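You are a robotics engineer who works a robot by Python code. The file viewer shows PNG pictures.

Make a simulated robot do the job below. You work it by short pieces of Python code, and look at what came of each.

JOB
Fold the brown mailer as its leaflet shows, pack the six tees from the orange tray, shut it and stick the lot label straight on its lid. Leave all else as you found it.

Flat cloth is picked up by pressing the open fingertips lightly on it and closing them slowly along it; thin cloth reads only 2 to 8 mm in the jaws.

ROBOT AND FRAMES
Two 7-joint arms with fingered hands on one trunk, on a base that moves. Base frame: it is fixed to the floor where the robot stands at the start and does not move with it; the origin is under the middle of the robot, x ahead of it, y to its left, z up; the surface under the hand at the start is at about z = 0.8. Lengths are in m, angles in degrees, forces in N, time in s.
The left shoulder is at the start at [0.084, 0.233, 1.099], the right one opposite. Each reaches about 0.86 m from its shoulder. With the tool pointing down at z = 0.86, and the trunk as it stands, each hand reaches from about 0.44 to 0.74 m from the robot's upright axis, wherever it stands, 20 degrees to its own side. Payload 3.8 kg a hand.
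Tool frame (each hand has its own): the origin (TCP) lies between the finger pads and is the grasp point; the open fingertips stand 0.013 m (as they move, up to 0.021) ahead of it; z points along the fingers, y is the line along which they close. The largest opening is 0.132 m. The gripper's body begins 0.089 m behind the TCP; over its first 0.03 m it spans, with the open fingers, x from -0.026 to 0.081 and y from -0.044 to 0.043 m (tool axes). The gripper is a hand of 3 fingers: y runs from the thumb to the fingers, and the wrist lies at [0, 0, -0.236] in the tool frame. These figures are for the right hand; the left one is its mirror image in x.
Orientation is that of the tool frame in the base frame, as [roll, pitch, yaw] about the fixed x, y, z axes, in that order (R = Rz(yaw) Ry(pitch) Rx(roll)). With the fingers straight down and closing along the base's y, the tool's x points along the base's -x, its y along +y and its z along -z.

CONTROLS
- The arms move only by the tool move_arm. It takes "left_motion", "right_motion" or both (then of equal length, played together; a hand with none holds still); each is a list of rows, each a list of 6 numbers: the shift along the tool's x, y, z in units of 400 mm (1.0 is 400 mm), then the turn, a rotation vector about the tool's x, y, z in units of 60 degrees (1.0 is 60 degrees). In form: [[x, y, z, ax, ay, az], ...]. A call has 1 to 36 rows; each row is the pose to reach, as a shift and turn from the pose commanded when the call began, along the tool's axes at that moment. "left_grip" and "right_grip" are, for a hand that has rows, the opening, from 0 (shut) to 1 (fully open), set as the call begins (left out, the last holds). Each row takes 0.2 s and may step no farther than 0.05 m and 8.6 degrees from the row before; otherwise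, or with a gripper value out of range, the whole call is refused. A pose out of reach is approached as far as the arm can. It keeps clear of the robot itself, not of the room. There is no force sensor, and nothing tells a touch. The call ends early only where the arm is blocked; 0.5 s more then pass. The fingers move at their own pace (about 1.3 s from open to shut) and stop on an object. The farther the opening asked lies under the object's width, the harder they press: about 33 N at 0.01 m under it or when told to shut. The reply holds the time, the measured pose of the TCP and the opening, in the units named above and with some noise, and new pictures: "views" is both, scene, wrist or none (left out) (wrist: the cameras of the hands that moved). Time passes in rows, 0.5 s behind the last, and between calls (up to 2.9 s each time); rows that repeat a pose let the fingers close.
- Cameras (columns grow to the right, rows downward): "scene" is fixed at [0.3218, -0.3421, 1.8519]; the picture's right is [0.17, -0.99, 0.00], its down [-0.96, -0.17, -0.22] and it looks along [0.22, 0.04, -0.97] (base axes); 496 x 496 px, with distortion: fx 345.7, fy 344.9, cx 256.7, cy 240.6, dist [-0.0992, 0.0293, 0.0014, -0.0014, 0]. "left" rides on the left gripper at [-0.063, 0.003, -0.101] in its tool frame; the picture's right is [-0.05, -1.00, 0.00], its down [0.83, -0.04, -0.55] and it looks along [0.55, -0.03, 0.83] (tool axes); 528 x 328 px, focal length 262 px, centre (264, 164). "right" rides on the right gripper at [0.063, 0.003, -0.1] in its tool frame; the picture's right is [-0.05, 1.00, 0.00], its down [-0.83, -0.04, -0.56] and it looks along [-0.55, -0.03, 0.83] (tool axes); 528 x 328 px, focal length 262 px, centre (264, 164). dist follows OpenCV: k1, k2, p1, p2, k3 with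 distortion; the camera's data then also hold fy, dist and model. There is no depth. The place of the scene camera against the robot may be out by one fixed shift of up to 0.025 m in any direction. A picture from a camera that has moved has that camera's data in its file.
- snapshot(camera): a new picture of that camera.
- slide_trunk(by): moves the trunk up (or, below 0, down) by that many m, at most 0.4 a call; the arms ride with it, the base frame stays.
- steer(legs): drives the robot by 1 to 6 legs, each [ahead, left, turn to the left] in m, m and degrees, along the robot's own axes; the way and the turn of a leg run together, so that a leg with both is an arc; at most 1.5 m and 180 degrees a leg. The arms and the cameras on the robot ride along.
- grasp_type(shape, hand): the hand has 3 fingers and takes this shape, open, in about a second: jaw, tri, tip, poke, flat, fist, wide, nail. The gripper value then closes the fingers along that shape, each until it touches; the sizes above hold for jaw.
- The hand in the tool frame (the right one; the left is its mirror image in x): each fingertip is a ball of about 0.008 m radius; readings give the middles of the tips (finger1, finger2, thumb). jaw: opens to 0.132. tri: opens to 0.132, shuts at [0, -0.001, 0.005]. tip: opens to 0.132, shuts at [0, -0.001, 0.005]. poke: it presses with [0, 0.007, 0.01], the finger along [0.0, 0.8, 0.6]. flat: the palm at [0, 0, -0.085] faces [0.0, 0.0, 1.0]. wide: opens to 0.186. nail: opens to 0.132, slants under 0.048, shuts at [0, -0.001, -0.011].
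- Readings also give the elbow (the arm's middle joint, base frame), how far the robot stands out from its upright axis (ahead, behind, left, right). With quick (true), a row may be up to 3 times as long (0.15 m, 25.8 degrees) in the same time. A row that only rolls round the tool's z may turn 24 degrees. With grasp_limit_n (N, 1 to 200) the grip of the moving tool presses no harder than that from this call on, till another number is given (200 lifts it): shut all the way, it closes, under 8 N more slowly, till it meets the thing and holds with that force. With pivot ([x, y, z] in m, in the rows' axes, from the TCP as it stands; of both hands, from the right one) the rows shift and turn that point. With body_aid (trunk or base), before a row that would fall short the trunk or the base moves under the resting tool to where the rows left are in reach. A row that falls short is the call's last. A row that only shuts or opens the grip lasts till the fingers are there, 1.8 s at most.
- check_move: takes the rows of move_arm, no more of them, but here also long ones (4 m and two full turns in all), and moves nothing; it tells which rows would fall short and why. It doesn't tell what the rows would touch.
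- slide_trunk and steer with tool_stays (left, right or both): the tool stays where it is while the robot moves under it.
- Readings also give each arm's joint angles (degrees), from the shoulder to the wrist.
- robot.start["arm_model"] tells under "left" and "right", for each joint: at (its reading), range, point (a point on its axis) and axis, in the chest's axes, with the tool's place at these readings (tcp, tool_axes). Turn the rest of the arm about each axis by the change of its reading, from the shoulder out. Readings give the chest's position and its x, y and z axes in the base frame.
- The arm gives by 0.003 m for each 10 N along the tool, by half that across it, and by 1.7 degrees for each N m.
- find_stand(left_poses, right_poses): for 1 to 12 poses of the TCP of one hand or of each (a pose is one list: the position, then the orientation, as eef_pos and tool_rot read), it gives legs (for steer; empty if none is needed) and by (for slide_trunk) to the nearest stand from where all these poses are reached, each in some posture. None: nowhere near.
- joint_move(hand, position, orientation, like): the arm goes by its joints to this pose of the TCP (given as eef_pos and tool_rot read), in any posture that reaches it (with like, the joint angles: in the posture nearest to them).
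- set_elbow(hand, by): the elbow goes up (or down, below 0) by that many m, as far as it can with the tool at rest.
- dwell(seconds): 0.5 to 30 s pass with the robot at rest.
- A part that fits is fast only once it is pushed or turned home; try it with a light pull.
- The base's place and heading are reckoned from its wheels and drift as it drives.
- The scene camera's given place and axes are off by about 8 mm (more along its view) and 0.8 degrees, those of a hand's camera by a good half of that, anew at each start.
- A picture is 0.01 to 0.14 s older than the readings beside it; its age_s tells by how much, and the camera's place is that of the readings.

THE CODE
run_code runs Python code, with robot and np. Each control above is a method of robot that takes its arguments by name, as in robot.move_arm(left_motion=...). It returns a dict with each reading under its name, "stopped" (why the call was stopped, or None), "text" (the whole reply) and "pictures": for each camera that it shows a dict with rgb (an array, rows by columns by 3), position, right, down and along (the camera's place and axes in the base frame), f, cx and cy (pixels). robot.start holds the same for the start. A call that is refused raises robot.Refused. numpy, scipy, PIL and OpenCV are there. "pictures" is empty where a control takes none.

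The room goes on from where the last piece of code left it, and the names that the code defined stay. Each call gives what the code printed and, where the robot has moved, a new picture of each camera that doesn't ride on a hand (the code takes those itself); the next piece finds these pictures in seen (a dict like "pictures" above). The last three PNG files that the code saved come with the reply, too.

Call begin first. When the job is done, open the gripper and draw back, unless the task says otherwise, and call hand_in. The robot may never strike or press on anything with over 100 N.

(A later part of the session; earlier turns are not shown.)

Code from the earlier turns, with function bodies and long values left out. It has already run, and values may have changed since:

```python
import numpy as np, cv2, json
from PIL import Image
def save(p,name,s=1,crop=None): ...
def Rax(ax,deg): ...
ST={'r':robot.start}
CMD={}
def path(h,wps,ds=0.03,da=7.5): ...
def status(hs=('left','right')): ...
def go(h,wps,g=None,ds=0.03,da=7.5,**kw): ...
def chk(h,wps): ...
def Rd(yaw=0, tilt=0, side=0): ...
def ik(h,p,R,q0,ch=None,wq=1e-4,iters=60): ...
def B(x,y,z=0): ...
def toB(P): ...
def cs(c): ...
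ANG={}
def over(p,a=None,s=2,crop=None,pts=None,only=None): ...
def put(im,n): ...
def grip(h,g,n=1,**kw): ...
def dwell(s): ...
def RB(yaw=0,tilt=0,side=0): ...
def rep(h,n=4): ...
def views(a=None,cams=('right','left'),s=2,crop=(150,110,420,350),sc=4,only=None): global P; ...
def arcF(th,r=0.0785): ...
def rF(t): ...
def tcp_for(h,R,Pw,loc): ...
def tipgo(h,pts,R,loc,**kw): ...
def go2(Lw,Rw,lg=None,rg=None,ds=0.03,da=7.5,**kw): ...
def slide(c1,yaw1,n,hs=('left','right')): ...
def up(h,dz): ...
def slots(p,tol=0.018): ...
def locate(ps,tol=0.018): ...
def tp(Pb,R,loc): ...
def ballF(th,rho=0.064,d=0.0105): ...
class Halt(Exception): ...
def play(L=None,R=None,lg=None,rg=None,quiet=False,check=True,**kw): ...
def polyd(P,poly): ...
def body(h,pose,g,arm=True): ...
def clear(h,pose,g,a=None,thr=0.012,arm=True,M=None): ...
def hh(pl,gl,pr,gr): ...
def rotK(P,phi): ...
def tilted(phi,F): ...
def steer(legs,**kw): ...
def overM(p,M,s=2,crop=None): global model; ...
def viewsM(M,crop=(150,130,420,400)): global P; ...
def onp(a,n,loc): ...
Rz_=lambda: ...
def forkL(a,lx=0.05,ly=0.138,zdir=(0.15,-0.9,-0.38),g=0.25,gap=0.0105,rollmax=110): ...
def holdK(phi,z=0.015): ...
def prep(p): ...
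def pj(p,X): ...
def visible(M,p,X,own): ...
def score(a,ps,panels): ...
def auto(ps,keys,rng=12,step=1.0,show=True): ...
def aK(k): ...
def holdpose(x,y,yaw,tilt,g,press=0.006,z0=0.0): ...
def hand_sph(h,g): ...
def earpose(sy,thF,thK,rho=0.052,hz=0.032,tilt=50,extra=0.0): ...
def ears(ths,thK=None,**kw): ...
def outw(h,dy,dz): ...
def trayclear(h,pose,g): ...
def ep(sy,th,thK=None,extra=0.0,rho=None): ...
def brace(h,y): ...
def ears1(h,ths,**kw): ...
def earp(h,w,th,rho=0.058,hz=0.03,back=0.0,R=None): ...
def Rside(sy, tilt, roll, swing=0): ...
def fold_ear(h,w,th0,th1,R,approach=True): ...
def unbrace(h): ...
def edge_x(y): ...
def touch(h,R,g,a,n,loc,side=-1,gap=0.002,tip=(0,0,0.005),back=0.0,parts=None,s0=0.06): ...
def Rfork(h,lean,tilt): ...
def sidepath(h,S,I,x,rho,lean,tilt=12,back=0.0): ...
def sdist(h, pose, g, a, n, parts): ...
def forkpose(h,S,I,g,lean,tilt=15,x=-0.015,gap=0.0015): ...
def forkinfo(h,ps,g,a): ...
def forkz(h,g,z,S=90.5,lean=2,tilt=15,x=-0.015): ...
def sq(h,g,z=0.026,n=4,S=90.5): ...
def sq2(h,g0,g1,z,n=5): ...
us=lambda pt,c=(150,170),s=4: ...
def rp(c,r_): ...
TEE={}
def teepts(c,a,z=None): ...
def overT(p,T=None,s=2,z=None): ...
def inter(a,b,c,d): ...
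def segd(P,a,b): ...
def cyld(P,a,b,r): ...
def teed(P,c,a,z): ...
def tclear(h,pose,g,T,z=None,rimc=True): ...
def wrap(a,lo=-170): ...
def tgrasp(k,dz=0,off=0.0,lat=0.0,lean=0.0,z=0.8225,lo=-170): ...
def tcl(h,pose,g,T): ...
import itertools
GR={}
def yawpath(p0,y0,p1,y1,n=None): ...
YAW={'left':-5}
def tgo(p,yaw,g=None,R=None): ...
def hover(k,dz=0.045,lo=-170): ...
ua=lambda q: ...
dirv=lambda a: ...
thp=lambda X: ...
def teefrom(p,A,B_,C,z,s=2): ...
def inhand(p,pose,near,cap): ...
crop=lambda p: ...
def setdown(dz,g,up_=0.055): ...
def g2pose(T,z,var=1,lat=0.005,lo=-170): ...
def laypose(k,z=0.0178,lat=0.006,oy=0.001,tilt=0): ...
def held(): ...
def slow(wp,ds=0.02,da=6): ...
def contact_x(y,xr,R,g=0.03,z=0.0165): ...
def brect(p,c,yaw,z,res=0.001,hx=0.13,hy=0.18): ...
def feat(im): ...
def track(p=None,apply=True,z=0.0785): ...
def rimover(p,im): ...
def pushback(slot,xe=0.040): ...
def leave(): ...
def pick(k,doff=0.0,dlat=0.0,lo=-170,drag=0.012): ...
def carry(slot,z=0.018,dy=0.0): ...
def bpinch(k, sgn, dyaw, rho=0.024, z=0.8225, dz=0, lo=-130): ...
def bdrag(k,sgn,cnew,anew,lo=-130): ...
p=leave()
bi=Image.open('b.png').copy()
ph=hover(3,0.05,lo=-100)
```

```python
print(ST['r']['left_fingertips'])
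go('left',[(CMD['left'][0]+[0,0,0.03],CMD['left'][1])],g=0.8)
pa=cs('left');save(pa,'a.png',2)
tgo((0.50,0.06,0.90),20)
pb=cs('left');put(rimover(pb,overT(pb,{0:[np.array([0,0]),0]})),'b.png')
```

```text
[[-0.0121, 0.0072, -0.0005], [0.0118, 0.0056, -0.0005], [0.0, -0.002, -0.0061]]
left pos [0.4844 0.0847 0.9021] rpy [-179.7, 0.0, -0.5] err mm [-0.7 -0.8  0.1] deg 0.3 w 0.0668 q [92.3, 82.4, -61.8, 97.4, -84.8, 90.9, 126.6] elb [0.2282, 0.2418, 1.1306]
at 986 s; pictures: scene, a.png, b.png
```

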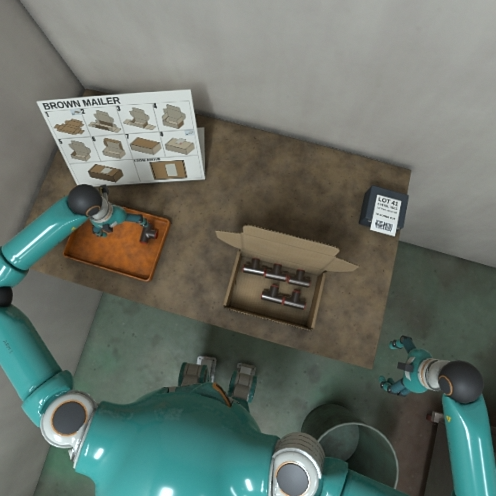

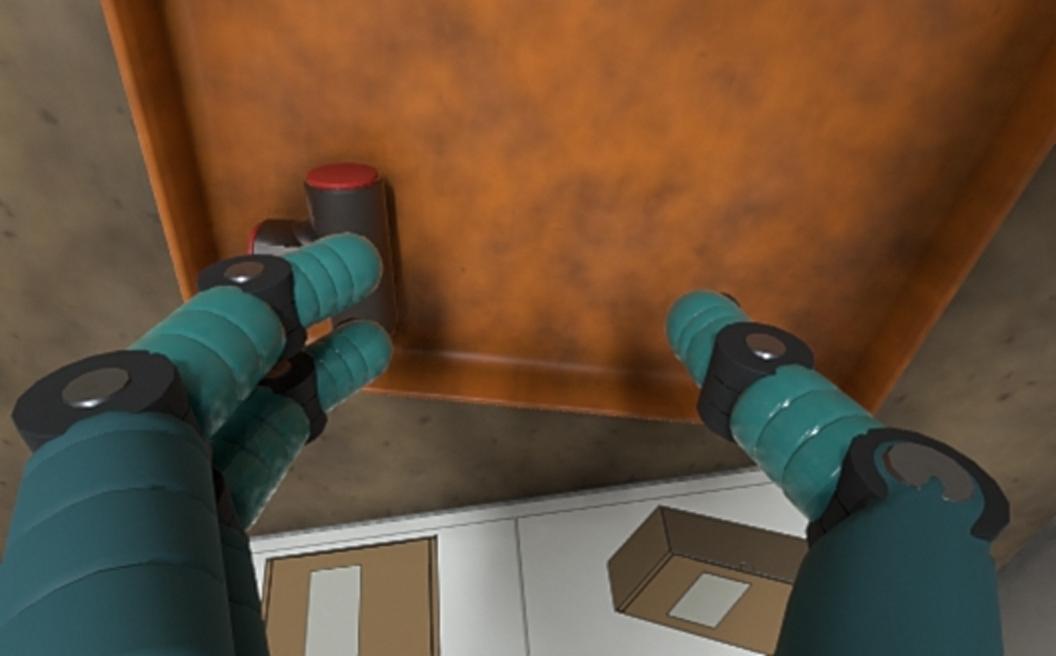

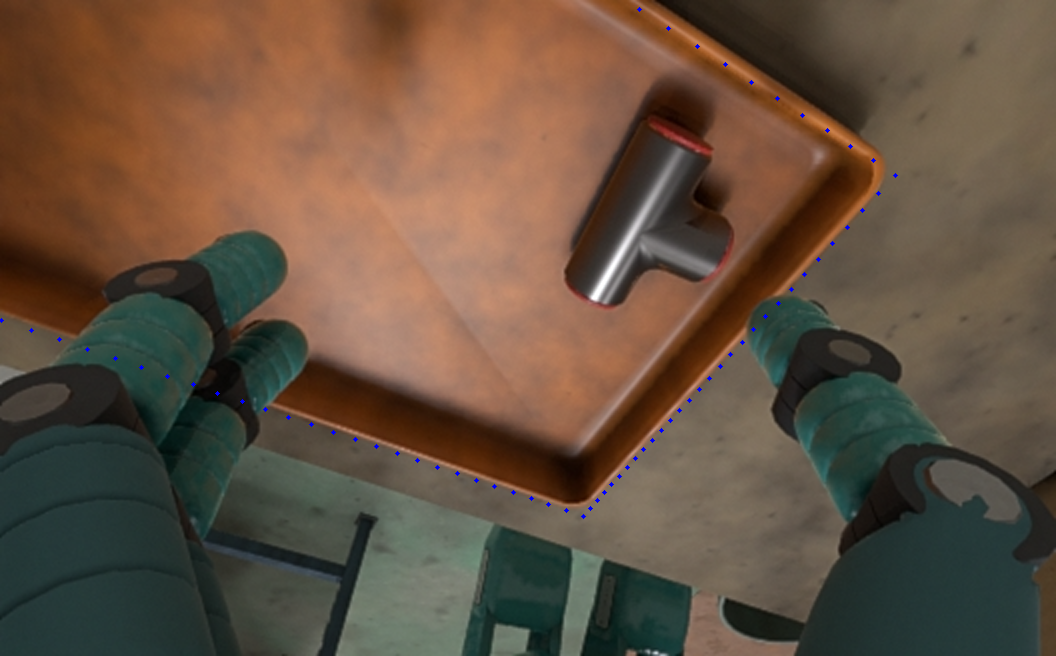

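```python
TEE[3]=teefrom(pb,(681,134),(597,286),(713,252),0.820)
c,a=TEE[3]
for sgn in (1,-1):
    ps,yw=bpinch(3,sgn,-16,0.023);print('branch',sgn,round(yw),tclear('left',ps,0.28,TEE))
cr=np.r_[c,0.8165]+dirv(a-45)*0.029
for phi in (10,20,30,40,50,60):
    for g in (0.36,0.42):
        R=Rd(phi-90);th=np.array([0,-0.009-0.066*g,0.004]);ps=(cr+dirv(a-45)*0.003-R@th,R)
        print(phi,g,tclear('left',ps,g,TEE))
```

```text
tee [0.5115 0.0214] -89.7 len 0.062 br 0.0338
branch 1 -106 {3: (1, 't3'), 'rim': (-5, 'f2')}
branch -1 106 {3: (1, 't3'), 'rim': (-9, 'f2')}
10 0.36 {3: (-3, 'f3'), 'rim': (-8, 'f3')}
10 0.42 {3: (2, 't3'), 'rim': (-9, 'f3')}
20 0.36 {3: (-8, 'f3'), 'rim': (-9, 'f2')}
20 0.42 {3: (0, 'f3'), 'rim': (-9, 'f3')}
30 0.36 {3: (-2, 'f3'), 'rim': (-8, 'f3')}
30 0.42 {3: (2, 't3'), 'rim': (-8, 'f3')}
40 0.36 {3: (-7, 'f3'), 'rim': (-7, 'f2')}
40 0.42 {3: (0, 'f3'), 'rim': (-9, 'f2')}
50 0.36 {3: (-2, 'f3'), 'rim': (3, 'f2')}
50 0.42 {3: (2, 't3'), 'rim': (-2, 'f2')}
60 0.36 {3: (2, 't3'), 'rim': (13, 't2')}
60 0.42 {3: (2, 't3'), 'rim': (10, 'f2')}
at 986 s; pictures: none, as the robot has not moved
```

```python
g=0.38;R=Rd(-28);th=np.array([0,-0.009-0.066*g,0.004]);X=cr+dirv(a-45)*0.003
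tgo(X-R@th+[0,0,0.05],-28,g)
go('left',[(X-R@th,R)],ds=0.01)
grip('left',0.1,4,grasp_limit_n=10)
p0=CMD['left'][0].copy()
go('left',[(p0+[-0.02,0.03,0.001],R),(p0+[-0.035,0.065,0.001],Rd(12))],ds=0.008,da=4);YAW['left']=12
save(cs('left'),'b.png',2)
grip('left',0.42,4)
go('left',[(CMD['left'][0]+[0,0,0.055],CMD['left'][1])],ds=0.015,quiet=True)
tgo(CMD['left'][0],40,0.46)
ph=cs('left');save(ph,'a.png',2)
```

```text
left pos [0.5061 0.029  0.8208] rpy [179.9, -0.2, 151.9] err mm [1.1 0.3 0.3] deg 0.2 w 0.05 q [86.2, 69.9, -62.1, 93.7, -93.9, 86.3, -75.1] elb [0.2685, 0.2079, 1.079]
left g 0.1 w 0.0267 [[-0.0123, 0.0216, 0.0046], [0.0123, 0.0187, 0.0039], [0.0006, -0.0202, 0.0026]]
left pos [0.4696 0.0947 0.8221] rpy [179.8, 0.1, -167.8] err mm [-0.4  1.   0.6] deg 0.3 w 0.0248 q [81.7, 82.1, -61.6, 100.3, -90.6, 82.0, -39.9] elb [0.2192, 0.2513, 1.1012]
left g 0.42 w 0.0547 [[-0.0119, 0.035, 0.0055], [0.012, 0.0348, 0.0054], [-0.0003, -0.0367, 0.0039]]
at 999 s; pictures: scene, b.png, a.png
```

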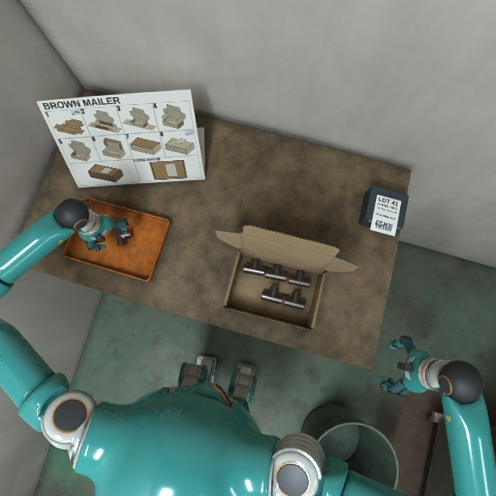

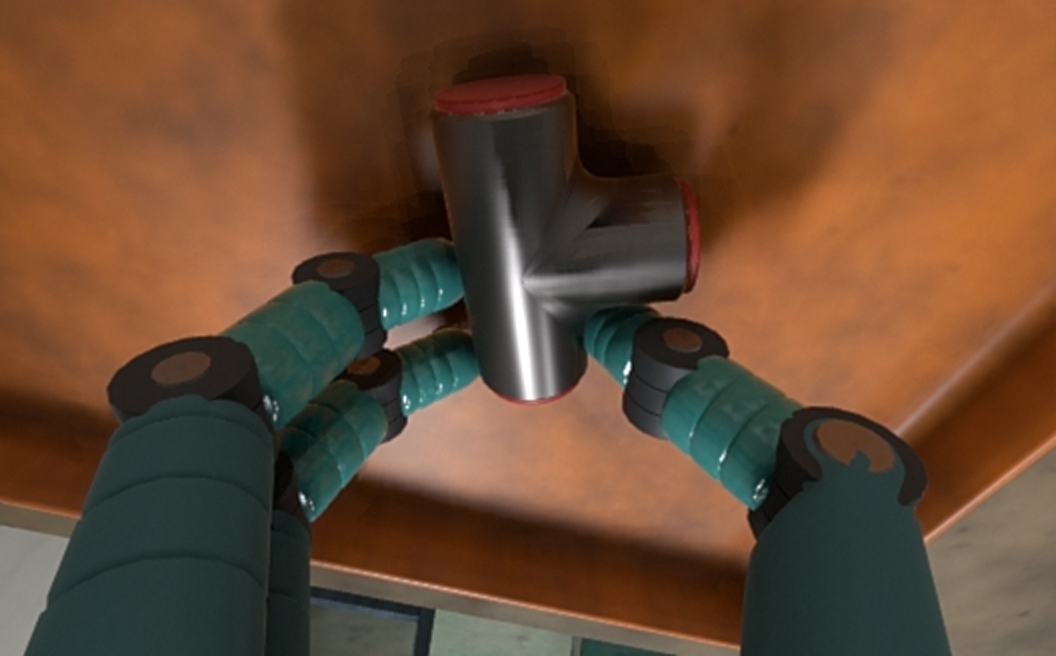

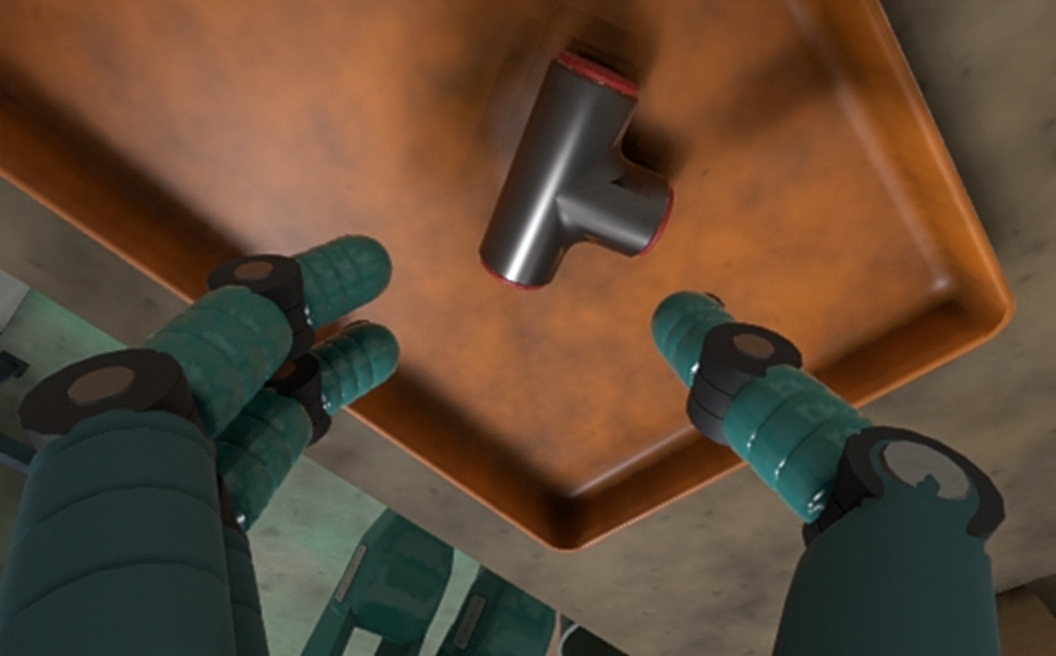

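```python
TEE[3]=teefrom(ph,(598,74),(514,268),(651,220),0.820)
ps=tgrasp(3,0,0,0,0,z=0.8205);yw=wrap(TEE[3][1]+90)
tgo(ps[0]+[0,0,0.045],yw,0.5)
put(overT(cs('left')),'a.png')
go('left',[ps],ds=0.008)
grip('left',0.0,5,grasp_limit_n=15);held()
slow([(CMD['left'][0]+[0,0,0.012],CMD['left'][1])],ds=0.006)
i0=cs('left');dwell(2);held();i1=cs('left');put(np.hstack([crop(i0),crop(i1)]),'c.png')
slow([(np.r_[CMD['left'][0][:2],0.868],CMD['left'][1])],ds=0.012)
carry('fL',z=0.016,dy=0.0005)
go('left',[(B(-0.005,0.068,0.125),RB(90))],g=0.5,quiet=True);p=leave()
put(over(p,ANG,4,(150,170,420,390)),'c.png')
```

```text
tee [0.4876 0.0995] -69.1 len 0.0634 br 0.0341
left pos [0.4915 0.0911 0.8213] rpy [179.9, 0.1, -158.9] err mm [0.1 1.4 0.8] deg 0.2 w 0.0648 q [82.0, 77.8, -61.0, 94.4, -91.7, 83.4, -33.0] elb [0.2341, 0.2381, 1.0932]
left g 0.0 w 0.0436 [[-0.0126, 0.0298, 0.0054], [0.0125, 0.0284, 0.0051], [0.0, -0.0302, 0.0038]]
in-hand offset -0.0001
left pos [ 0.4007 -0.3278  0.8205] rpy [-179.8, -0.1, -93.8] err mm [-0.   1.8  1.5] deg 0.3 w 0.0436 q [103.8, 25.3, -72.6, 93.2, -98.7, 90.5, 85.3] elb [0.3668, -0.0333, 1.062]
0.0531 [[-0.013, 0.034, 0.0052], [0.0126, 0.0339, 0.0051], [-0.0004, -0.0347, 0.0033]]
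box [ 0.4093 -0.3989  0.803 ] -3.67 corr 0.981
at 1024 s; pictures: scene, a.png, b.png, c.png
```

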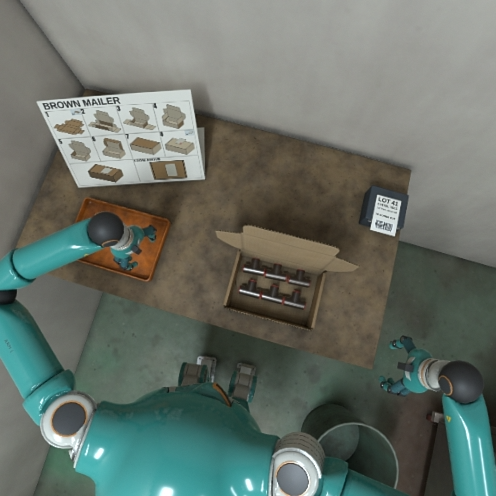

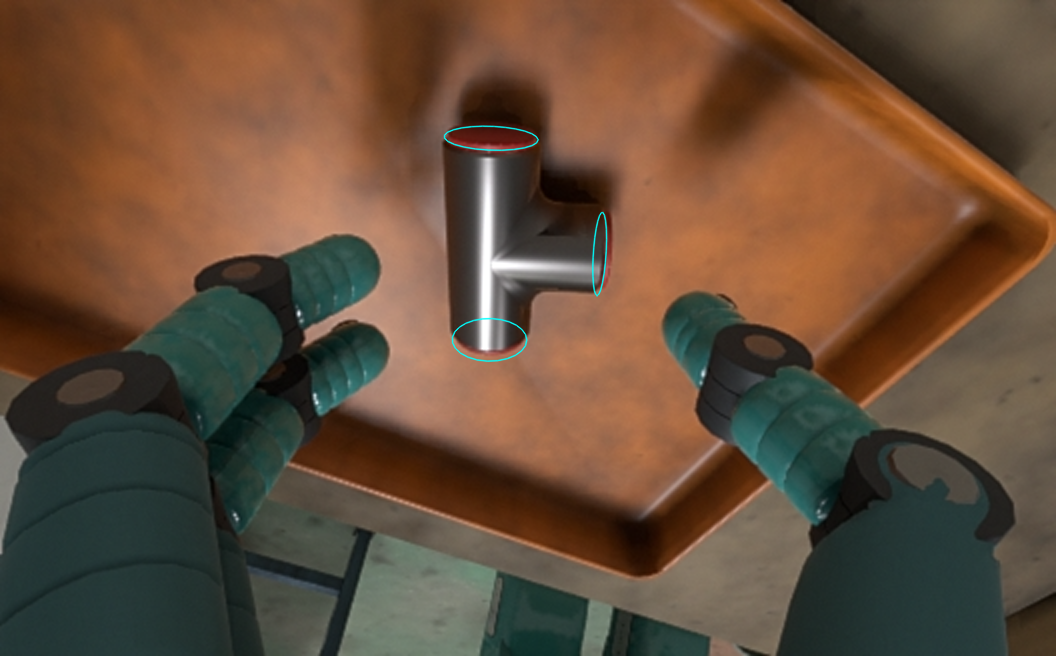

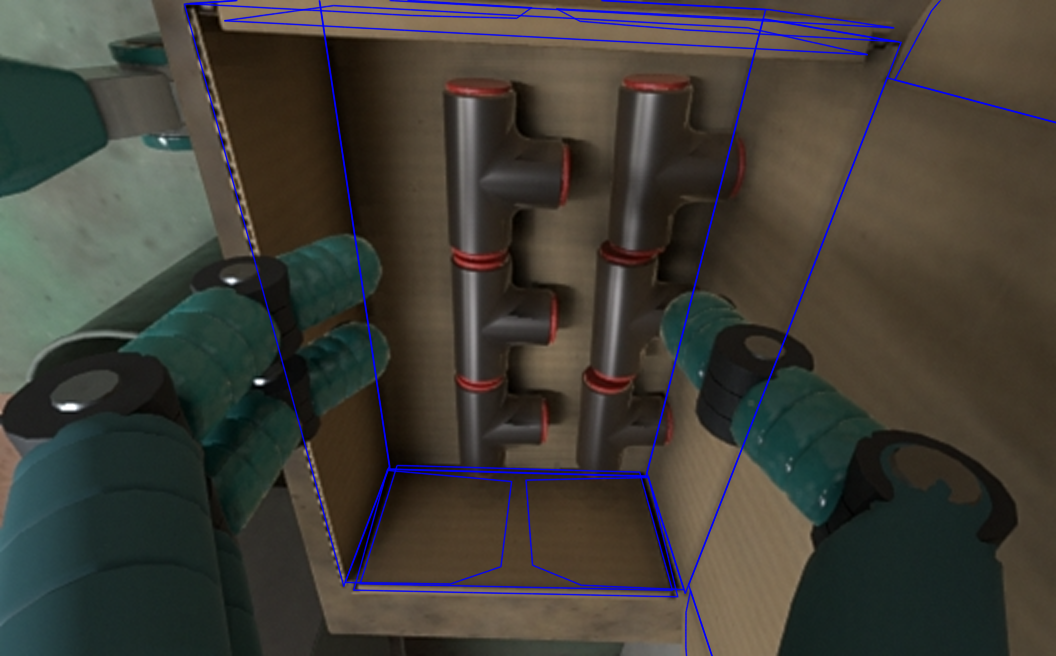

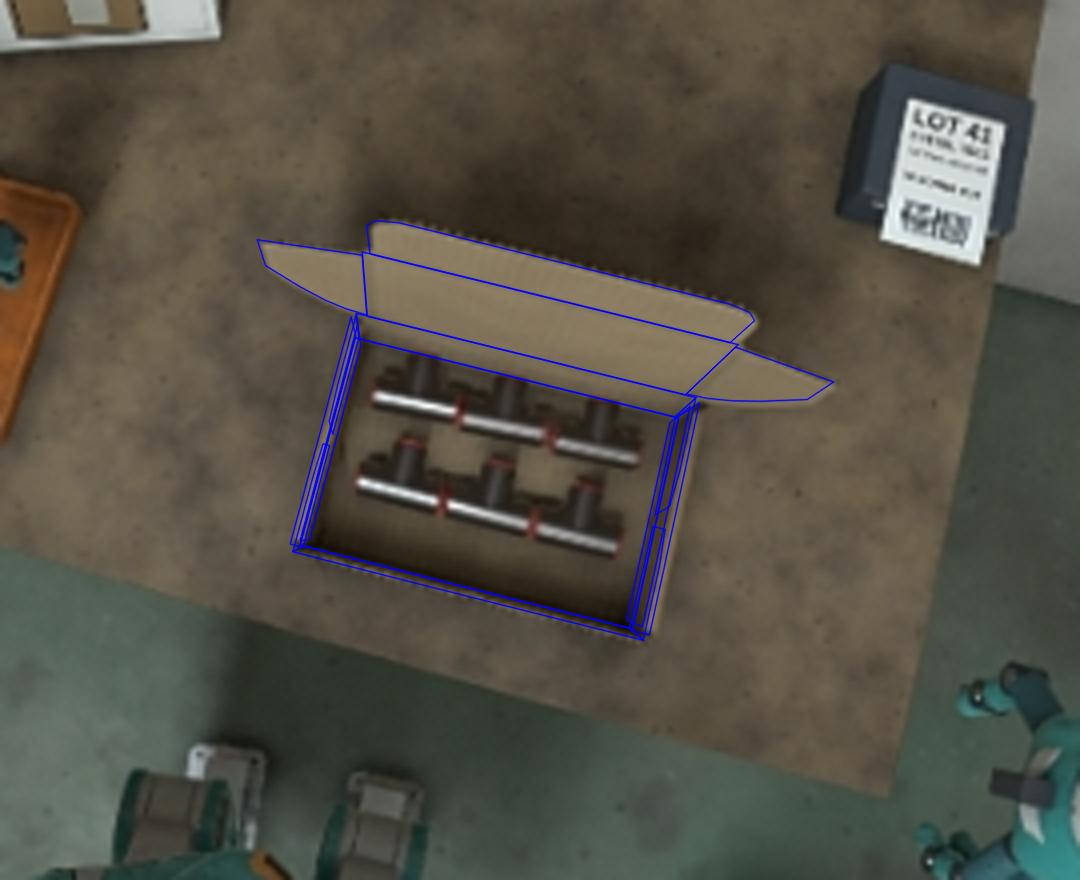

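```python
grip('left',0.03,3,grasp_limit_n=200)
go('left',[(np.array([0.38,-0.06,1.0]),Rd(0,0))],quiet=True);YAW['left']=0
steer([[-0.03,-0.125,0]],tool_stays='both')
status();track()
for h in ('left','right'): print([j['range'] for j in robot.start['arm_model'][h]['joints']] if 'joints' in robot.start['arm_model'][h] else robot.start['arm_model'][h])
```

```text
left g 0.03 w 0.0045 [[-0.0118, 0.0089, 0.0046], [0.0121, 0.0102, 0.005], [-0.0006, -0.0102, 0.0049]]
steer None [-0.0584, -0.3813, 0.1] [0.532, 0.28, 0.585, 0.619]
left pos [ 0.3803 -0.0609  1.001 ] rpy [179.8, -0.1, 179.7] err mm [0. 0. 0.] deg 0.0 w 0.0045 q [95.8, 90.7, -50.1, 111.4, -74.2, 102.3, -42.9] elb [0.1656, 0.1331, 1.1683]
right pos [ 0.2701 -0.6989  0.9989] rpy [178.4, 9.0, -94.4] err mm [0. 0. 0.] deg 0.0 w 0.0658 q [120.2, 114.5, -78.5, 132.0, -59.5, 87.5, 49.5] elb [0.0465, -0.9249, 1.2016]
box [ 0.4092 -0.3988  0.803 ] -3.62 corr 0.979
{'at': [133.87, 34.34, -65.36, 99.57, -67.16, 99.6, 8.91], 'range': [[-66.0, 170.0], [-23.0, 147.0], [-147.0, 147.0], [2.0, 144.0], [-164.0, 164.0], [-115.0, 115.0], [-172.0, 172.0]], 'point': [[0.02, 0.1739, 0.0], [0.0347, 0.2327, 0.033], [0.1013, 0.241, 0.1026], [0.254, 0.2316, 0.2712], [0.2537, 0.1366, 0.3013], [0.2115, -0.0606, 0.3186], [0.2353, -0.0606, 0.269]], 'axis': [[0.0, -0.9553, -0.2955], [-0.693, -0.2131, 0.6888], [-0.6889, -0.086, -0.7197], [0.7185, -0.212, -0.6624], [0.2089, 0.9742, -0.0853], [0.8903, -0.1533, 0.4288], [-0.4338, 0.0007, 0.901]], 'slides': [False, False, False, False, False, False, False], 'tcp': [0.314, -0.0608, 0.1056], 'tool_axes': [[-0.901, -0.0016, -0.4338], [-0.0012, 1.0, -0.0013], [0.4338, -0.0007, -0.901]]}
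{'at': [29.67, 106.69, 42.53, 124.15, -48.47, 115.16, 147.79], 'range': [[-66.0, 170.0], [-23.0, 147.0], [-147.0, 147.0], [2.0, 144.0], [-164.0, 164.0], [-115.0, 115.0], [-172.0, 172.0]], 'point': [[0.02, -0.1739, 0.0], [0.0301, -0.2421, 0.0026], [0.0305, -0.3347, 0.0304], [0.0405, -0.5427, 0.1225], [0.0696, -0.4886, 0.2011], [0.1203, -0.3337, 0.3209], [0.1441, -0.3337, 0.2714]], 'axis': [[0.0, -0.9553, 0.2955], [-0.8689, -0.1463, -0.4729], [0.0043, -0.9575, 0.2883], [-0.9521, 0.0842, 0.2939], [0.2506, 0.7657, 0.5924], [-0.7624, 0.5332, -0.3668], [0.4335, 0.0, -0.9011]], 'slides': [False, False, False, False, False, False, False], 'tcp': [0.2227, -0.3337, 0.108], 'tool_axes': [[-0.9011, 0.0002, -0.4335], [0.0001, 1.0, 0.0001], [0.4335, 0.0, -0.9011]]}
at 1035 s; pictures: scene
```

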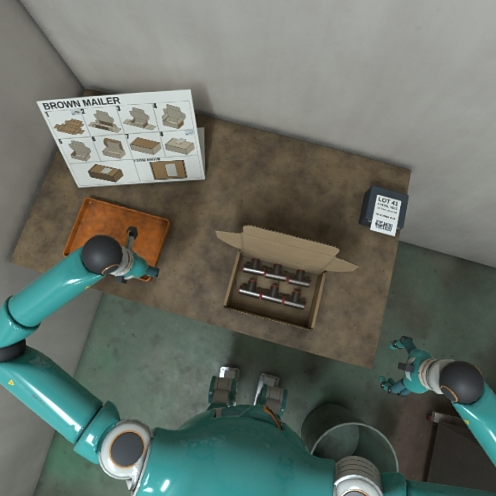

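```python
ANG.update(D=0,T=0,Dl=0,Dr=0)
def lidpt(lx,ly,a=None): return onp(a or ANG,'D',(lx,ly,0))[0]
Rhold=RB(90,60)@Rax([1,0,0],0)
HP=tp(lidpt(0.118,-0.119),Rhold,(0,0,0.005))
HP0=(HP[0]-Rhold[:,2]*0.09,Rhold)
print('hold',np.round(HP[0],3),clear('right',HP,0.03,thr=0.015),clear('right',HP,0.03,dict(ANG,T=110),thr=0.015),clear('right',HP0,0.35,thr=0.015))
print(chk('right',[HP0,HP]))
def tuckpose(T,tilt=20,y=0.03,rho=0.055,back=0.0,D=None):
    a=dict(ANG,T=T)
    if D is not None:a['D']=D
    return touch('left',RB(0,tilt),0.08,a,'T',(rho,y),gap=0.0015,back=back),a
for T in (0,20,45,70,90,108):
    ps,a=tuckpose(T);q,e=ik('left',*ps,ST['r']['left_joint angles']);print(T,np.round(toB(ps[0]),3),clear('left',ps,0.08,a),hh(ps,0.08,HP,0.03),np.round(q),round(e,4))
def Rwing(h,swing,pitch,roll=0):
    sy=1 if h=='left' else -1
    return Rz_()@Rax([0,0,1],sy*swing)@Rd(90,-sy*(90-pitch))@Rax([0,0,1],roll)
def wingpose(h,phi,swing,pitch,rho=0.052,lx=0.098,back=0.0,roll=0,T=None):
    sy=1 if h=='left' else -1;n='D'+h[0];a=dict(ANG,**{n:phi})
    if T is not None:a['T']=T
    return touch(h,Rwing(h,swing,pitch,roll),0.08,a,n,(lx,sy*rho),gap=0.0015,back=back),a
for phi,sw,pi in ((0,-15,35),(20,-10,35),(45,0,30),(70,15,28),(90,25,25),(115,40,22),(138,55,20)):
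    ps,a=wingpose('left',phi,sw,pi,T=66);q,e=ik('left',*ps,ST['r']['left_joint angles']);print(phi,np.round(toB(ps[0]),3),np.round(Rz_().T@ps[1][:,2],2),clear('left',ps,0.08,a),np.round(q),round(e,4))
```

```text
hold [ 0.495 -0.528  1.002] {'D': (-3, 'f3'), 'Dr': (-4, 'f3')} {'D': (-3, 'f3'), 'T': (10, 'f2'), 'Dr': (-4, 'f3')} {}
every row is in reach
right fingertips at the last pose, as now bent (base frame): [[0.454, -0.528, 0.989], [0.455, -0.516, 1.01], [0.537, -0.528, 1.0]]
0 [0.131 0.03  0.294] {'T': (2, 'f2')} (144, 't2', 'f3') [ 125.   36.  -59.   71. -100.  102.  -32.] 0.0
20 [0.102 0.03  0.3  ] {'T': (2, 'f2')} (144, 't3', 'f3') [125.  38. -58.  79. -98. 104. -27.] 0.0
45 [0.073 0.03  0.295] {'T': (2, 'f3')} (142, 't3', 'f3') [124.  40. -57.  87. -96. 105. -21.] 0.0002
70 [0.051 0.03  0.278] {'T': (2, 'f3')} (137, 't1', 'f2') [123.  42. -58.  94. -95. 105. -16.] 0.0
90 [0.04  0.03  0.258] {'T': (2, 'f3')} (127, 't1', 'f2') [121.  43. -58.  99. -95. 104. -13.] 0.0
108 [0.039 0.03  0.237] {'T': (2, 'f3')} (116, 't1', 'f2') [119.  43. -59. 101. -97. 102. -11.] 0.0
0 [0.131 0.173 0.177] [-0.21 -0.79 -0.57] {'Dl': (2, 'f2')} [100.  48. -54.  38. -49. 101.   0.] 0.0
20 [0.105 0.181 0.178] [-0.14 -0.81 -0.57] {'Dl': (2, 'f2')} [ 94.  59. -53.  60. -45.  90.   9.] 0.0
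45 [0.071 0.174 0.18 ] [-0.   -0.87 -0.5 ] {'Dl': (2, 'f3')} [ 84.  72. -51.  82. -39.  71.  17.] 0.0
70 [0.049 0.157 0.181] [ 0.23 -0.85 -0.47] {'Dl': (2, 'f3')} [ 78.  83. -51. 104. -40.  45.  30.] 0.0
90 [0.038 0.138 0.181] [ 0.38 -0.82 -0.42] {'Dl': (2, 'f3')} [ 78.  88. -56. 117. -46.  26.  42.] 0.0
115 [0.036 0.112 0.181] [ 0.6  -0.71 -0.37] {'Dl': (2, 'f3')} [  83.   88.  -63.  131. -129.   16.  130.] 0.0
138 [0.044 0.09  0.181] [ 0.77 -0.54 -0.34] {'Dl': (2, 'f3')} [  67.   71.  -43.  138. -153.   48.  149.] 0.0
at 1035 s; pictures: scene
```

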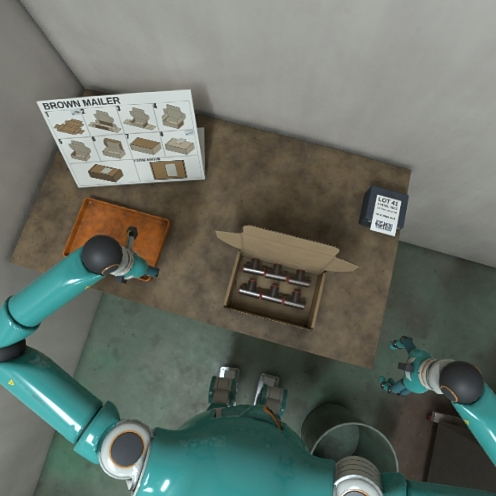

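```python
q0=np.array([78,83,-51,104,-40,45,30.])
for sw,pi,ro in itertools.product((15,25,35),(30,42,55),(0,-30,-60)):
    ps,a=wingpose('left',140,sw,pi,roll=ro,T=0);q,e=ik('left',*ps,q0);print(sw,pi,ro,np.round(toB(ps[0]),3),clear('left',ps,0.08,a,thr=0.02),np.round(q),round(e,4))
```

```text
15 30 0 [0.046 0.091 0.181] {'D': (13, 't2'), 'Dl': (2, 't3')} [ 87.  77. -59. 109. -52.  39.  45.] 0.0001
15 30 -30 [0.047 0.09  0.181] {'D': (19, 't2'), 'Dl': (2, 'f3')} [ 92.  78. -65. 109. -47.  37.  72.] 0.0
15 30 -60 [0.044 0.093 0.182] {'Dl': (2, 'f3')} [ 96.  80. -71. 110. -43.  35.  98.] 0.0
15 42 0 [0.046 0.09  0.182] {'D': (10, 't1'), 'Dl': (2, 't3')} [ 99.  75. -65. 108. -61.  48.  58.] 0.0001
15 42 -30 [0.046 0.091 0.182] {'Dl': (2, 'f3')} [102.  76. -70. 108. -58.  46.  86.] 0.0002
15 42 -60 [0.043 0.093 0.182] {'Dl': (2, 'f3')} [106.  78. -76. 109. -56.  44. 114.] 0.0
15 55 0 [0.047 0.09  0.183] {'D': (4, 't1'), 'T': (15, 't1'), 'Dl': (2, 't3')} [108.  71. -70. 105. -68.  60.  67.] 0.0
15 55 -30 [0.045 0.091 0.183] {'Dl': (2, 'f3')} [111.  72. -73. 105. -66.  59.  97.] 0.0001
15 55 -60 [0.042 0.094 0.183] {'Dl': (2, 'f3')} [114.  73. -77. 106. -64.  57. 126.] 0.0
25 30 0 [0.047 0.09  0.181] {'D': (19, 't2'), 'Dl': (2, 't3')} [ 94.  82. -68. 117. -65.  26.  65.] 0.0001
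25 30 -30 [0.046 0.09  0.181] {'Dl': (2, 'f3')} [ 99.  83. -75. 118. -61.  24.  92.] 0.0001
25 30 -60 [0.044 0.092 0.182] {'Dl': (2, 'f3')} [105.  84. -82. 118. -56.  21. 118.] 0.0
25 42 0 [0.047 0.089 0.182] {'D': (17, 't2'), 'Dl': (2, 't3')} [103.  78. -71. 115. -73.  41.  77.] 0.0
25 42 -30 [0.045 0.091 0.182] {'Dl': (2, 'f3')} [107.  80. -76. 116. -70.  38. 106.] 0.0001
25 42 -60 [0.043 0.093 0.182] {'Dl': (2, 'f3')} [111.  80. -82. 116. -68.  36. 134.] 0.0
25 55 0 [0.047 0.089 0.183] {'D': (12, 't1'), 'Dl': (2, 'f3')} [110.  72. -72. 110. -75.  56.  83.] 0.0
25 55 -30 [0.043 0.092 0.183] {'Dl': (2, 'f3')} [113.  74. -76. 111. -73.  54. 113.] 0.0
25 55 -60 [0.041 0.094 0.183] {'Dl': (2, 'f2')} [116.  75. -80. 112. -72.  53. 142.] 0.0002
35 30 0 [0.047 0.088 0.181] {'Dl': (2, 'f3')} [ 107.   84.  -84.  125. -100.   18.  107.] 0.0
35 30 -30 [0.045 0.09  0.181] {'Dl': (2, 'f3')} [ 115.   85.  -94.  125. -101.   14.  139.] 0.0
35 30 -60 [0.044 0.091 0.181] {'Dl': (2, 'f3')} [ 120.   85. -100.  126. -102.   12.  171.] 0.0002
35 42 0 [0.046 0.089 0.182] {'Dl': (2, 'f3')} [108.  80. -76. 121. -89.  37. 101.] 0.0001
35 42 -30 [0.043 0.091 0.182] {'Dl': (2, 'f3')} [112.  81. -81. 122. -88.  35. 131.] 0.0
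35 42 -60 [0.043 0.092 0.182] {'Dl': (2, 'f3')} [117.  81. -87. 122. -87.  32. 161.] 0.0001
35 55 0 [0.045 0.09  0.183] {'Dl': (2, 'f3')} [113.  73. -75. 115. -83.  55. 100.] 0.0
35 55 -30 [0.042 0.092 0.183] {'Dl': (2, 'f3')} [115.  74. -78. 116. -82.  53. 130.] 0.0
35 55 -60 [0.039 0.094 0.183] {'Dl': (2, 'f2')} [118.  75. -81. 117. -81.  51. 160.] 0.0001
at 1035 s; pictures: none, as the robot has not moved
```

```python
WQ=[(0,-15,38,0),(20,-10,38,0),(45,0,40,0),(70,8,42,-5),(90,12,42,-10),(115,16,42,-15),(135,20,42,-20)]
w0=wingpose('left',0,-15,38,back=0.015)[0];w00=(w0[0]+Rz_()@np.array([-0.01,0.06,0.04]),w0[1])
for q in path('right',[HP0],0.03,10): print(clear('right',q,0.35,thr=0.02),end=' ')
mid=(B(0.0,0.30,0.22),RB(70,-25))
for q in path('left',[mid,w00,w0],0.03,10): print(clear('left',q,0.08,thr=0.02),end=' ')
print(chk('left',[mid,w00,w0]+[wingpose('left',f,s_,p_,roll=r_)[0] for f,s_,p_,r_ in WQ]))
go('right',[HP0],g=0.35)
go('left',[mid,w00],g=0.08)
views(ANG,crop=(150,170,420,390))
```

```text
{} {} {} {} {} {} {} {} {} {} {} {} {} {} {} {} {} {} {} {} {} {} {} {} {'Dl': (19, 'f2')} {'Dl': (15, 'f2')} every row is in reach
left fingertips at the last pose, as now bent (base frame): [[0.445, -0.308, 0.976], [0.458, -0.32, 0.993], [0.469, -0.303, 0.98]]
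right pos [ 0.4914 -0.6073  1.0463] rpy [-179.9, 59.9, -93.6] err mm [ 1.5 -1.7 -0.3] deg 0.1 w 0.0453 q [108.0, 88.2, -82.3, 84.4, -18.7, 67.6, 10.1] elb [0.1881, -0.8851, 1.1716]
left pos [ 0.5594 -0.1749  1.017 ] rpy [-179.8, -52.0, -108.7] err mm [-1.   0.2 -2. ] deg 0.1 w 0.0107 q [114.7, 44.6, -95.1, 12.2, -20.2, 112.5, -15.0] elb [0.3302, -0.0697, 1.137]
at 1043 s; pictures: scene, a.png, b.png, c.png
```

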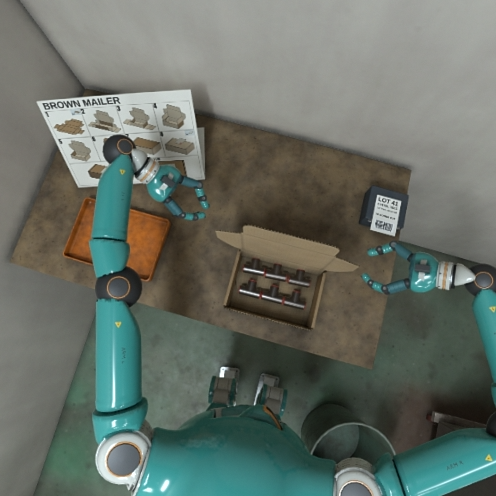

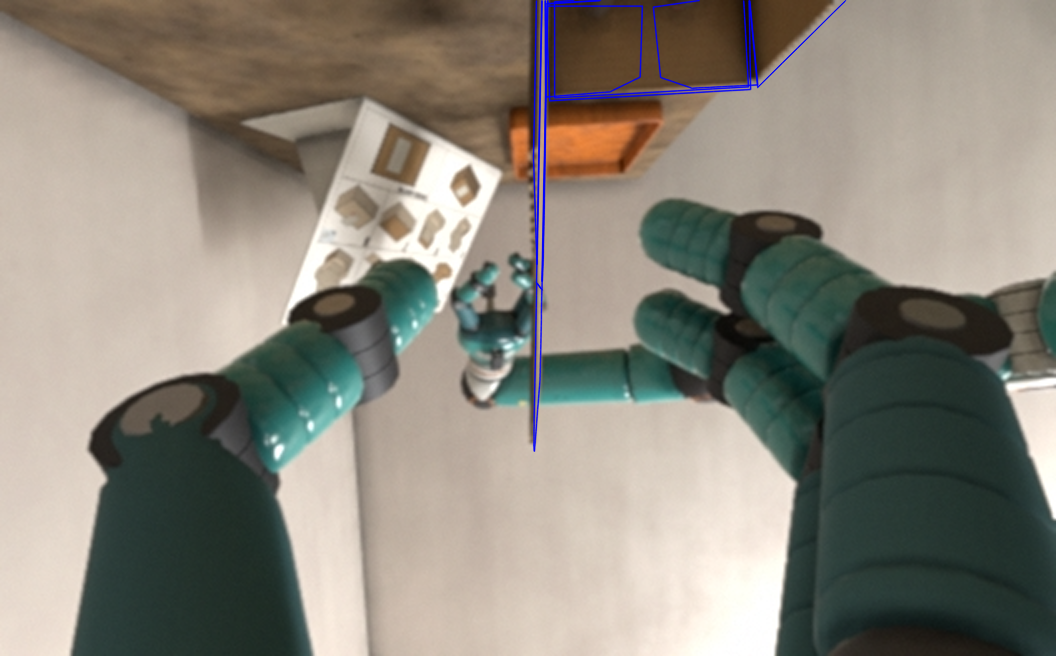

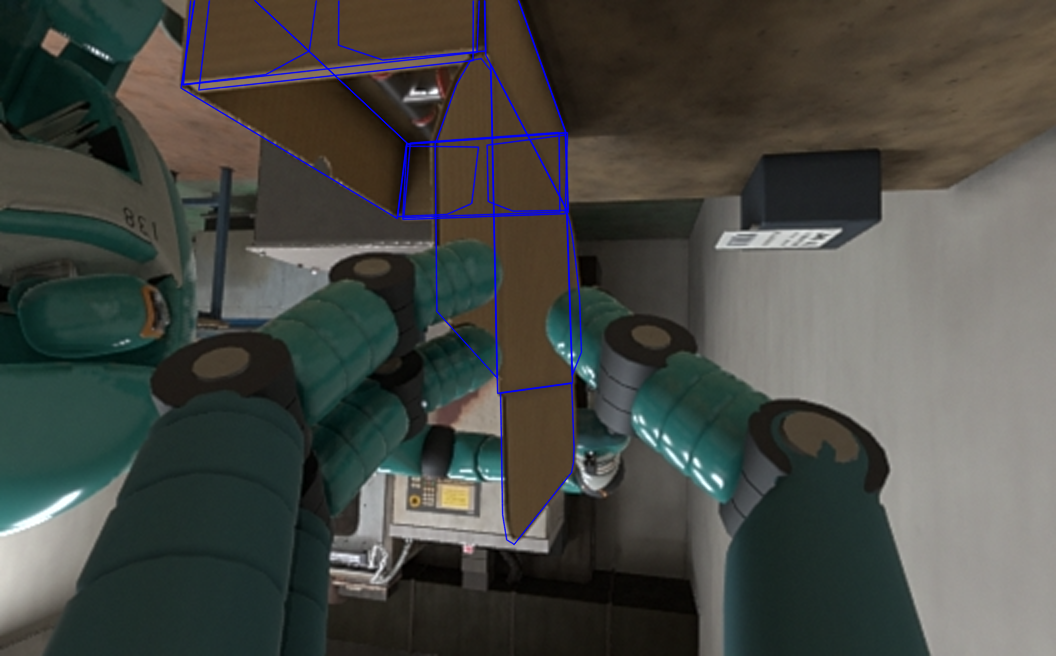

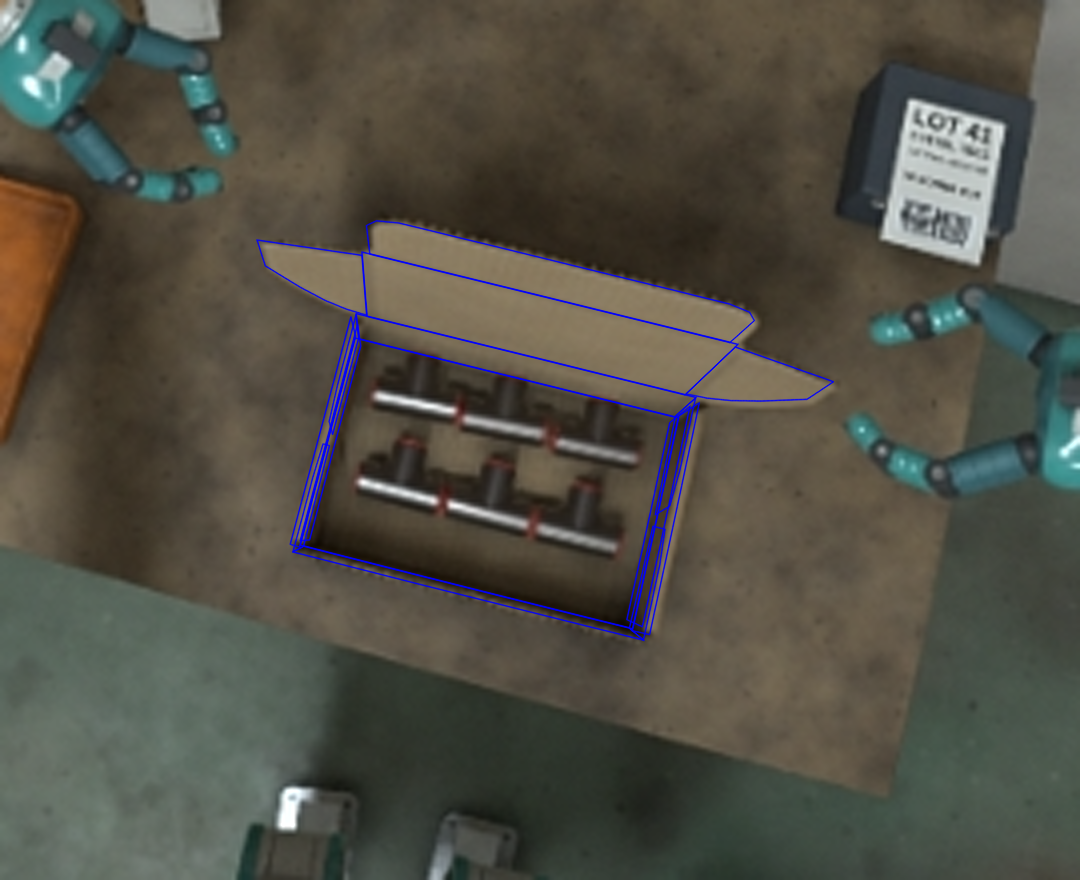

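```python
go('right',[HP],ds=0.015)
grip('right',0.0,5,grasp_limit_n=25)
wp=[wingpose('left',f,s_,p_,roll=r_)[0] for f,s_,p_,r_ in WQ]
go('left',[w0],ds=0.015,quiet=True)
go('left',wp[:5],ds=0.008)
status(['right'])
views(dict(ANG,Dl=90),crop=(150,170,420,390))
```

```text
right pos [ 0.4964 -0.528   1.0012] rpy [-179.9, 59.8, -93.8] err mm [ 1.6 -0.2 -0.4] deg 0.3 w 0.0453 q [105.3, 81.0, -82.7, 91.0, -21.6, 54.1, 12.5] elb [0.2186, -0.8673, 1.1579]
right g 0.0 w 0.0 [[0.0126, 0.0069, 0.0051], [-0.012, 0.006, 0.0037], [0.0, -0.0067, 0.004]]
left pos [ 0.458  -0.2605  0.9864] rpy [168.6, -47.5, -66.1] err mm [0.4 1.5 0.7] deg 0.7 w 0.0109 q [119.7, 83.0, -97.6, 105.4, -34.8, 43.0, 40.8] elb [0.2037, 0.0999, 1.2042]
right pos [ 0.4961 -0.528   1.0014] rpy [-179.8, 59.8, -93.7] err mm [ 1.3 -0.2 -0.2] deg 0.3 w 0.0 q [104.4, 80.6, -82.9, 90.6, -21.4, 54.0, 11.8] elb [0.219, -0.8684, 1.1594]
at 1053 s; pictures: scene, a.png, b.png, c.png
```

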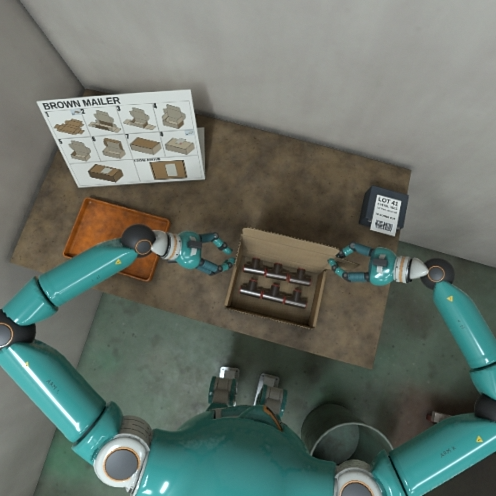

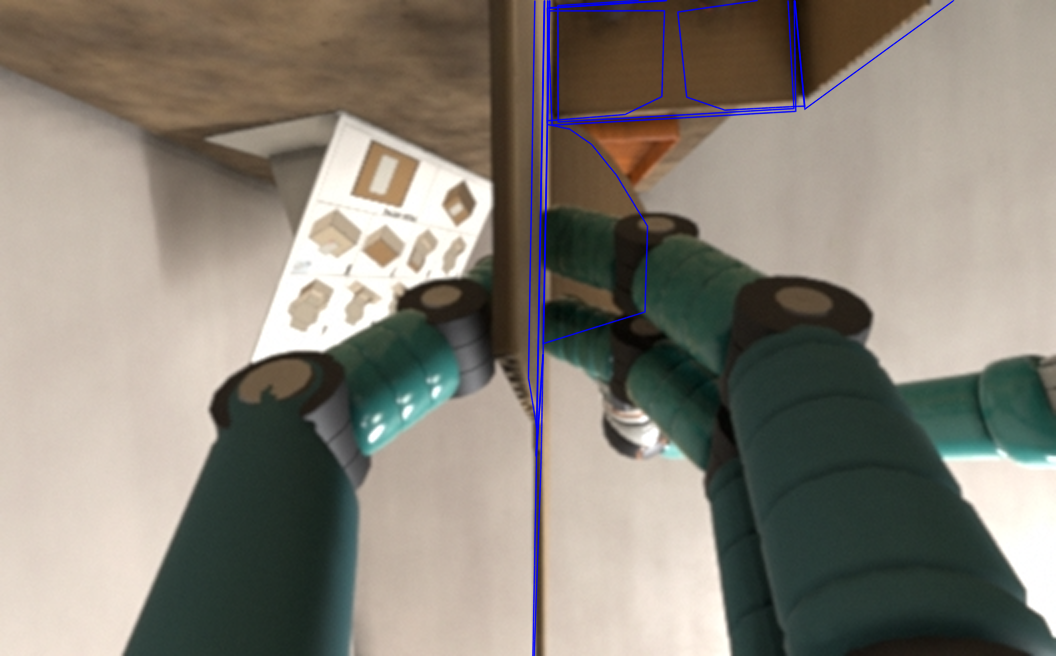

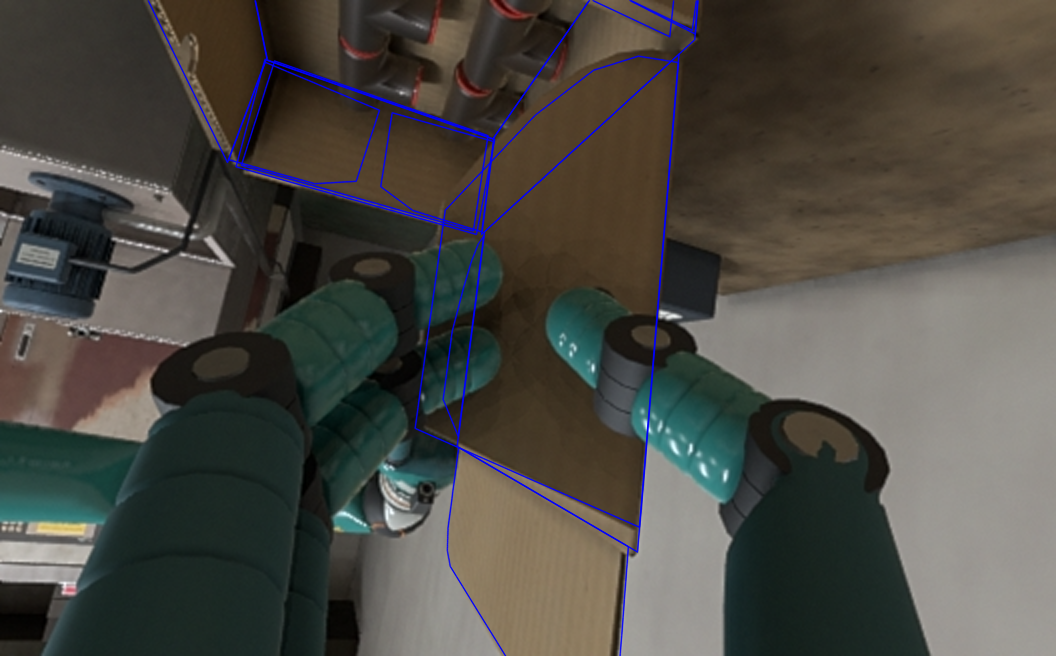

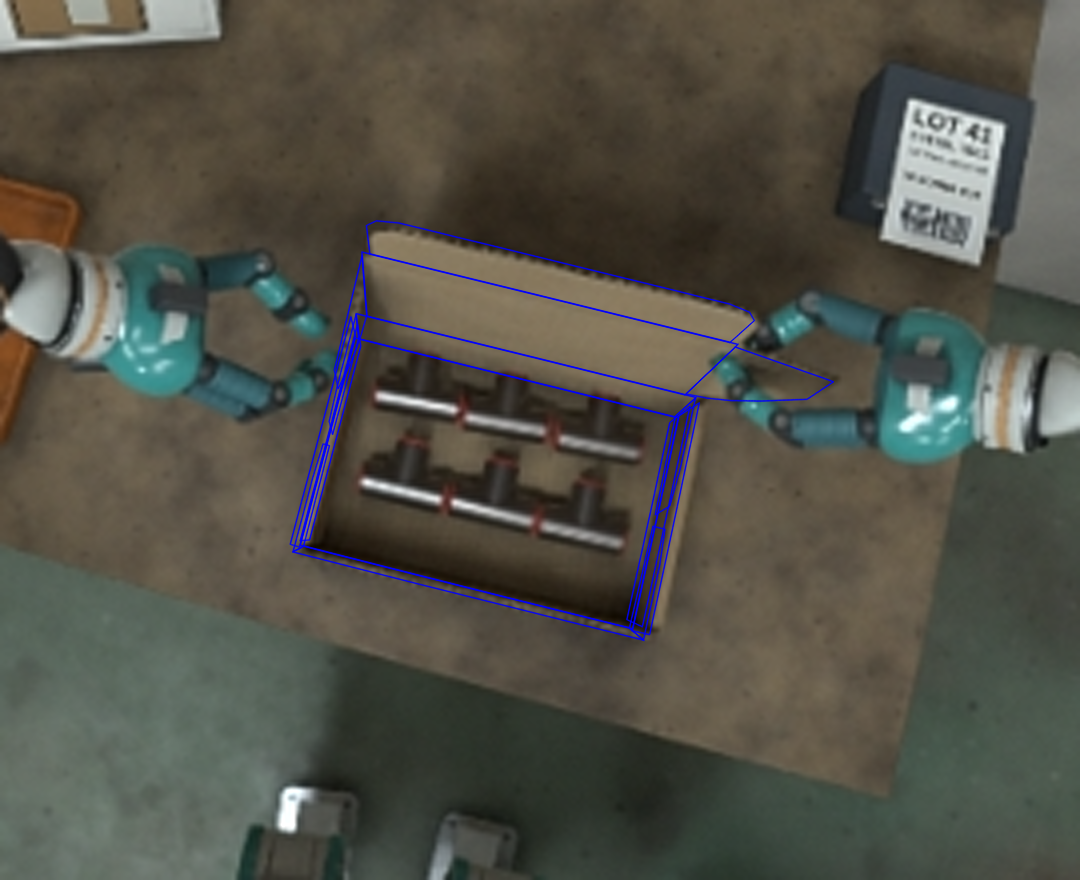

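```python
go('left',wp[5:],ds=0.008)
put(over(cs('scene'),dict(ANG,Dl=135),4,(150,170,420,390)),'c.png');put(over(cs('left'),dict(ANG,Dl=135),2),'b.png')
go('left',[wp[5],wp[4],wp[3]],ds=0.01,quiet=True)
go('left',[(wp[3][0]+Rz_()@np.array([-0.03,0.04,0.02]),wp[3][1])])
p=track();P={'scene':p,'left':cs('left')}
put(over(p,dict(ANG,Dl=88),8,(210,215,340,335)),'a.png')
```

```text
left pos [ 0.4586 -0.3056  0.9853] rpy [158.8, -44.4, -44.8] err mm [ 0.1  1.5 -0.1] deg 0.3 w 0.011 q [130.4, 78.7, -108.4, 112.1, -41.6, 29.0, 67.5] elb [0.2159, 0.0756, 1.2317]
left pos [ 0.4419 -0.1998  1.0054] rpy [174.5, -47.8, -78.0] err mm [0.4 3.3 0.3] deg 0.2 w 0.0116 q [117.4, 90.4, -93.5, 102.8, -31.5, 55.3, 27.4] elb [0.1706, 0.1206, 1.2002]
box [ 0.4114 -0.4014  0.803 ] -2.72 corr 0.933
at 1058 s; pictures: scene, c.png, b.png, a.png
```

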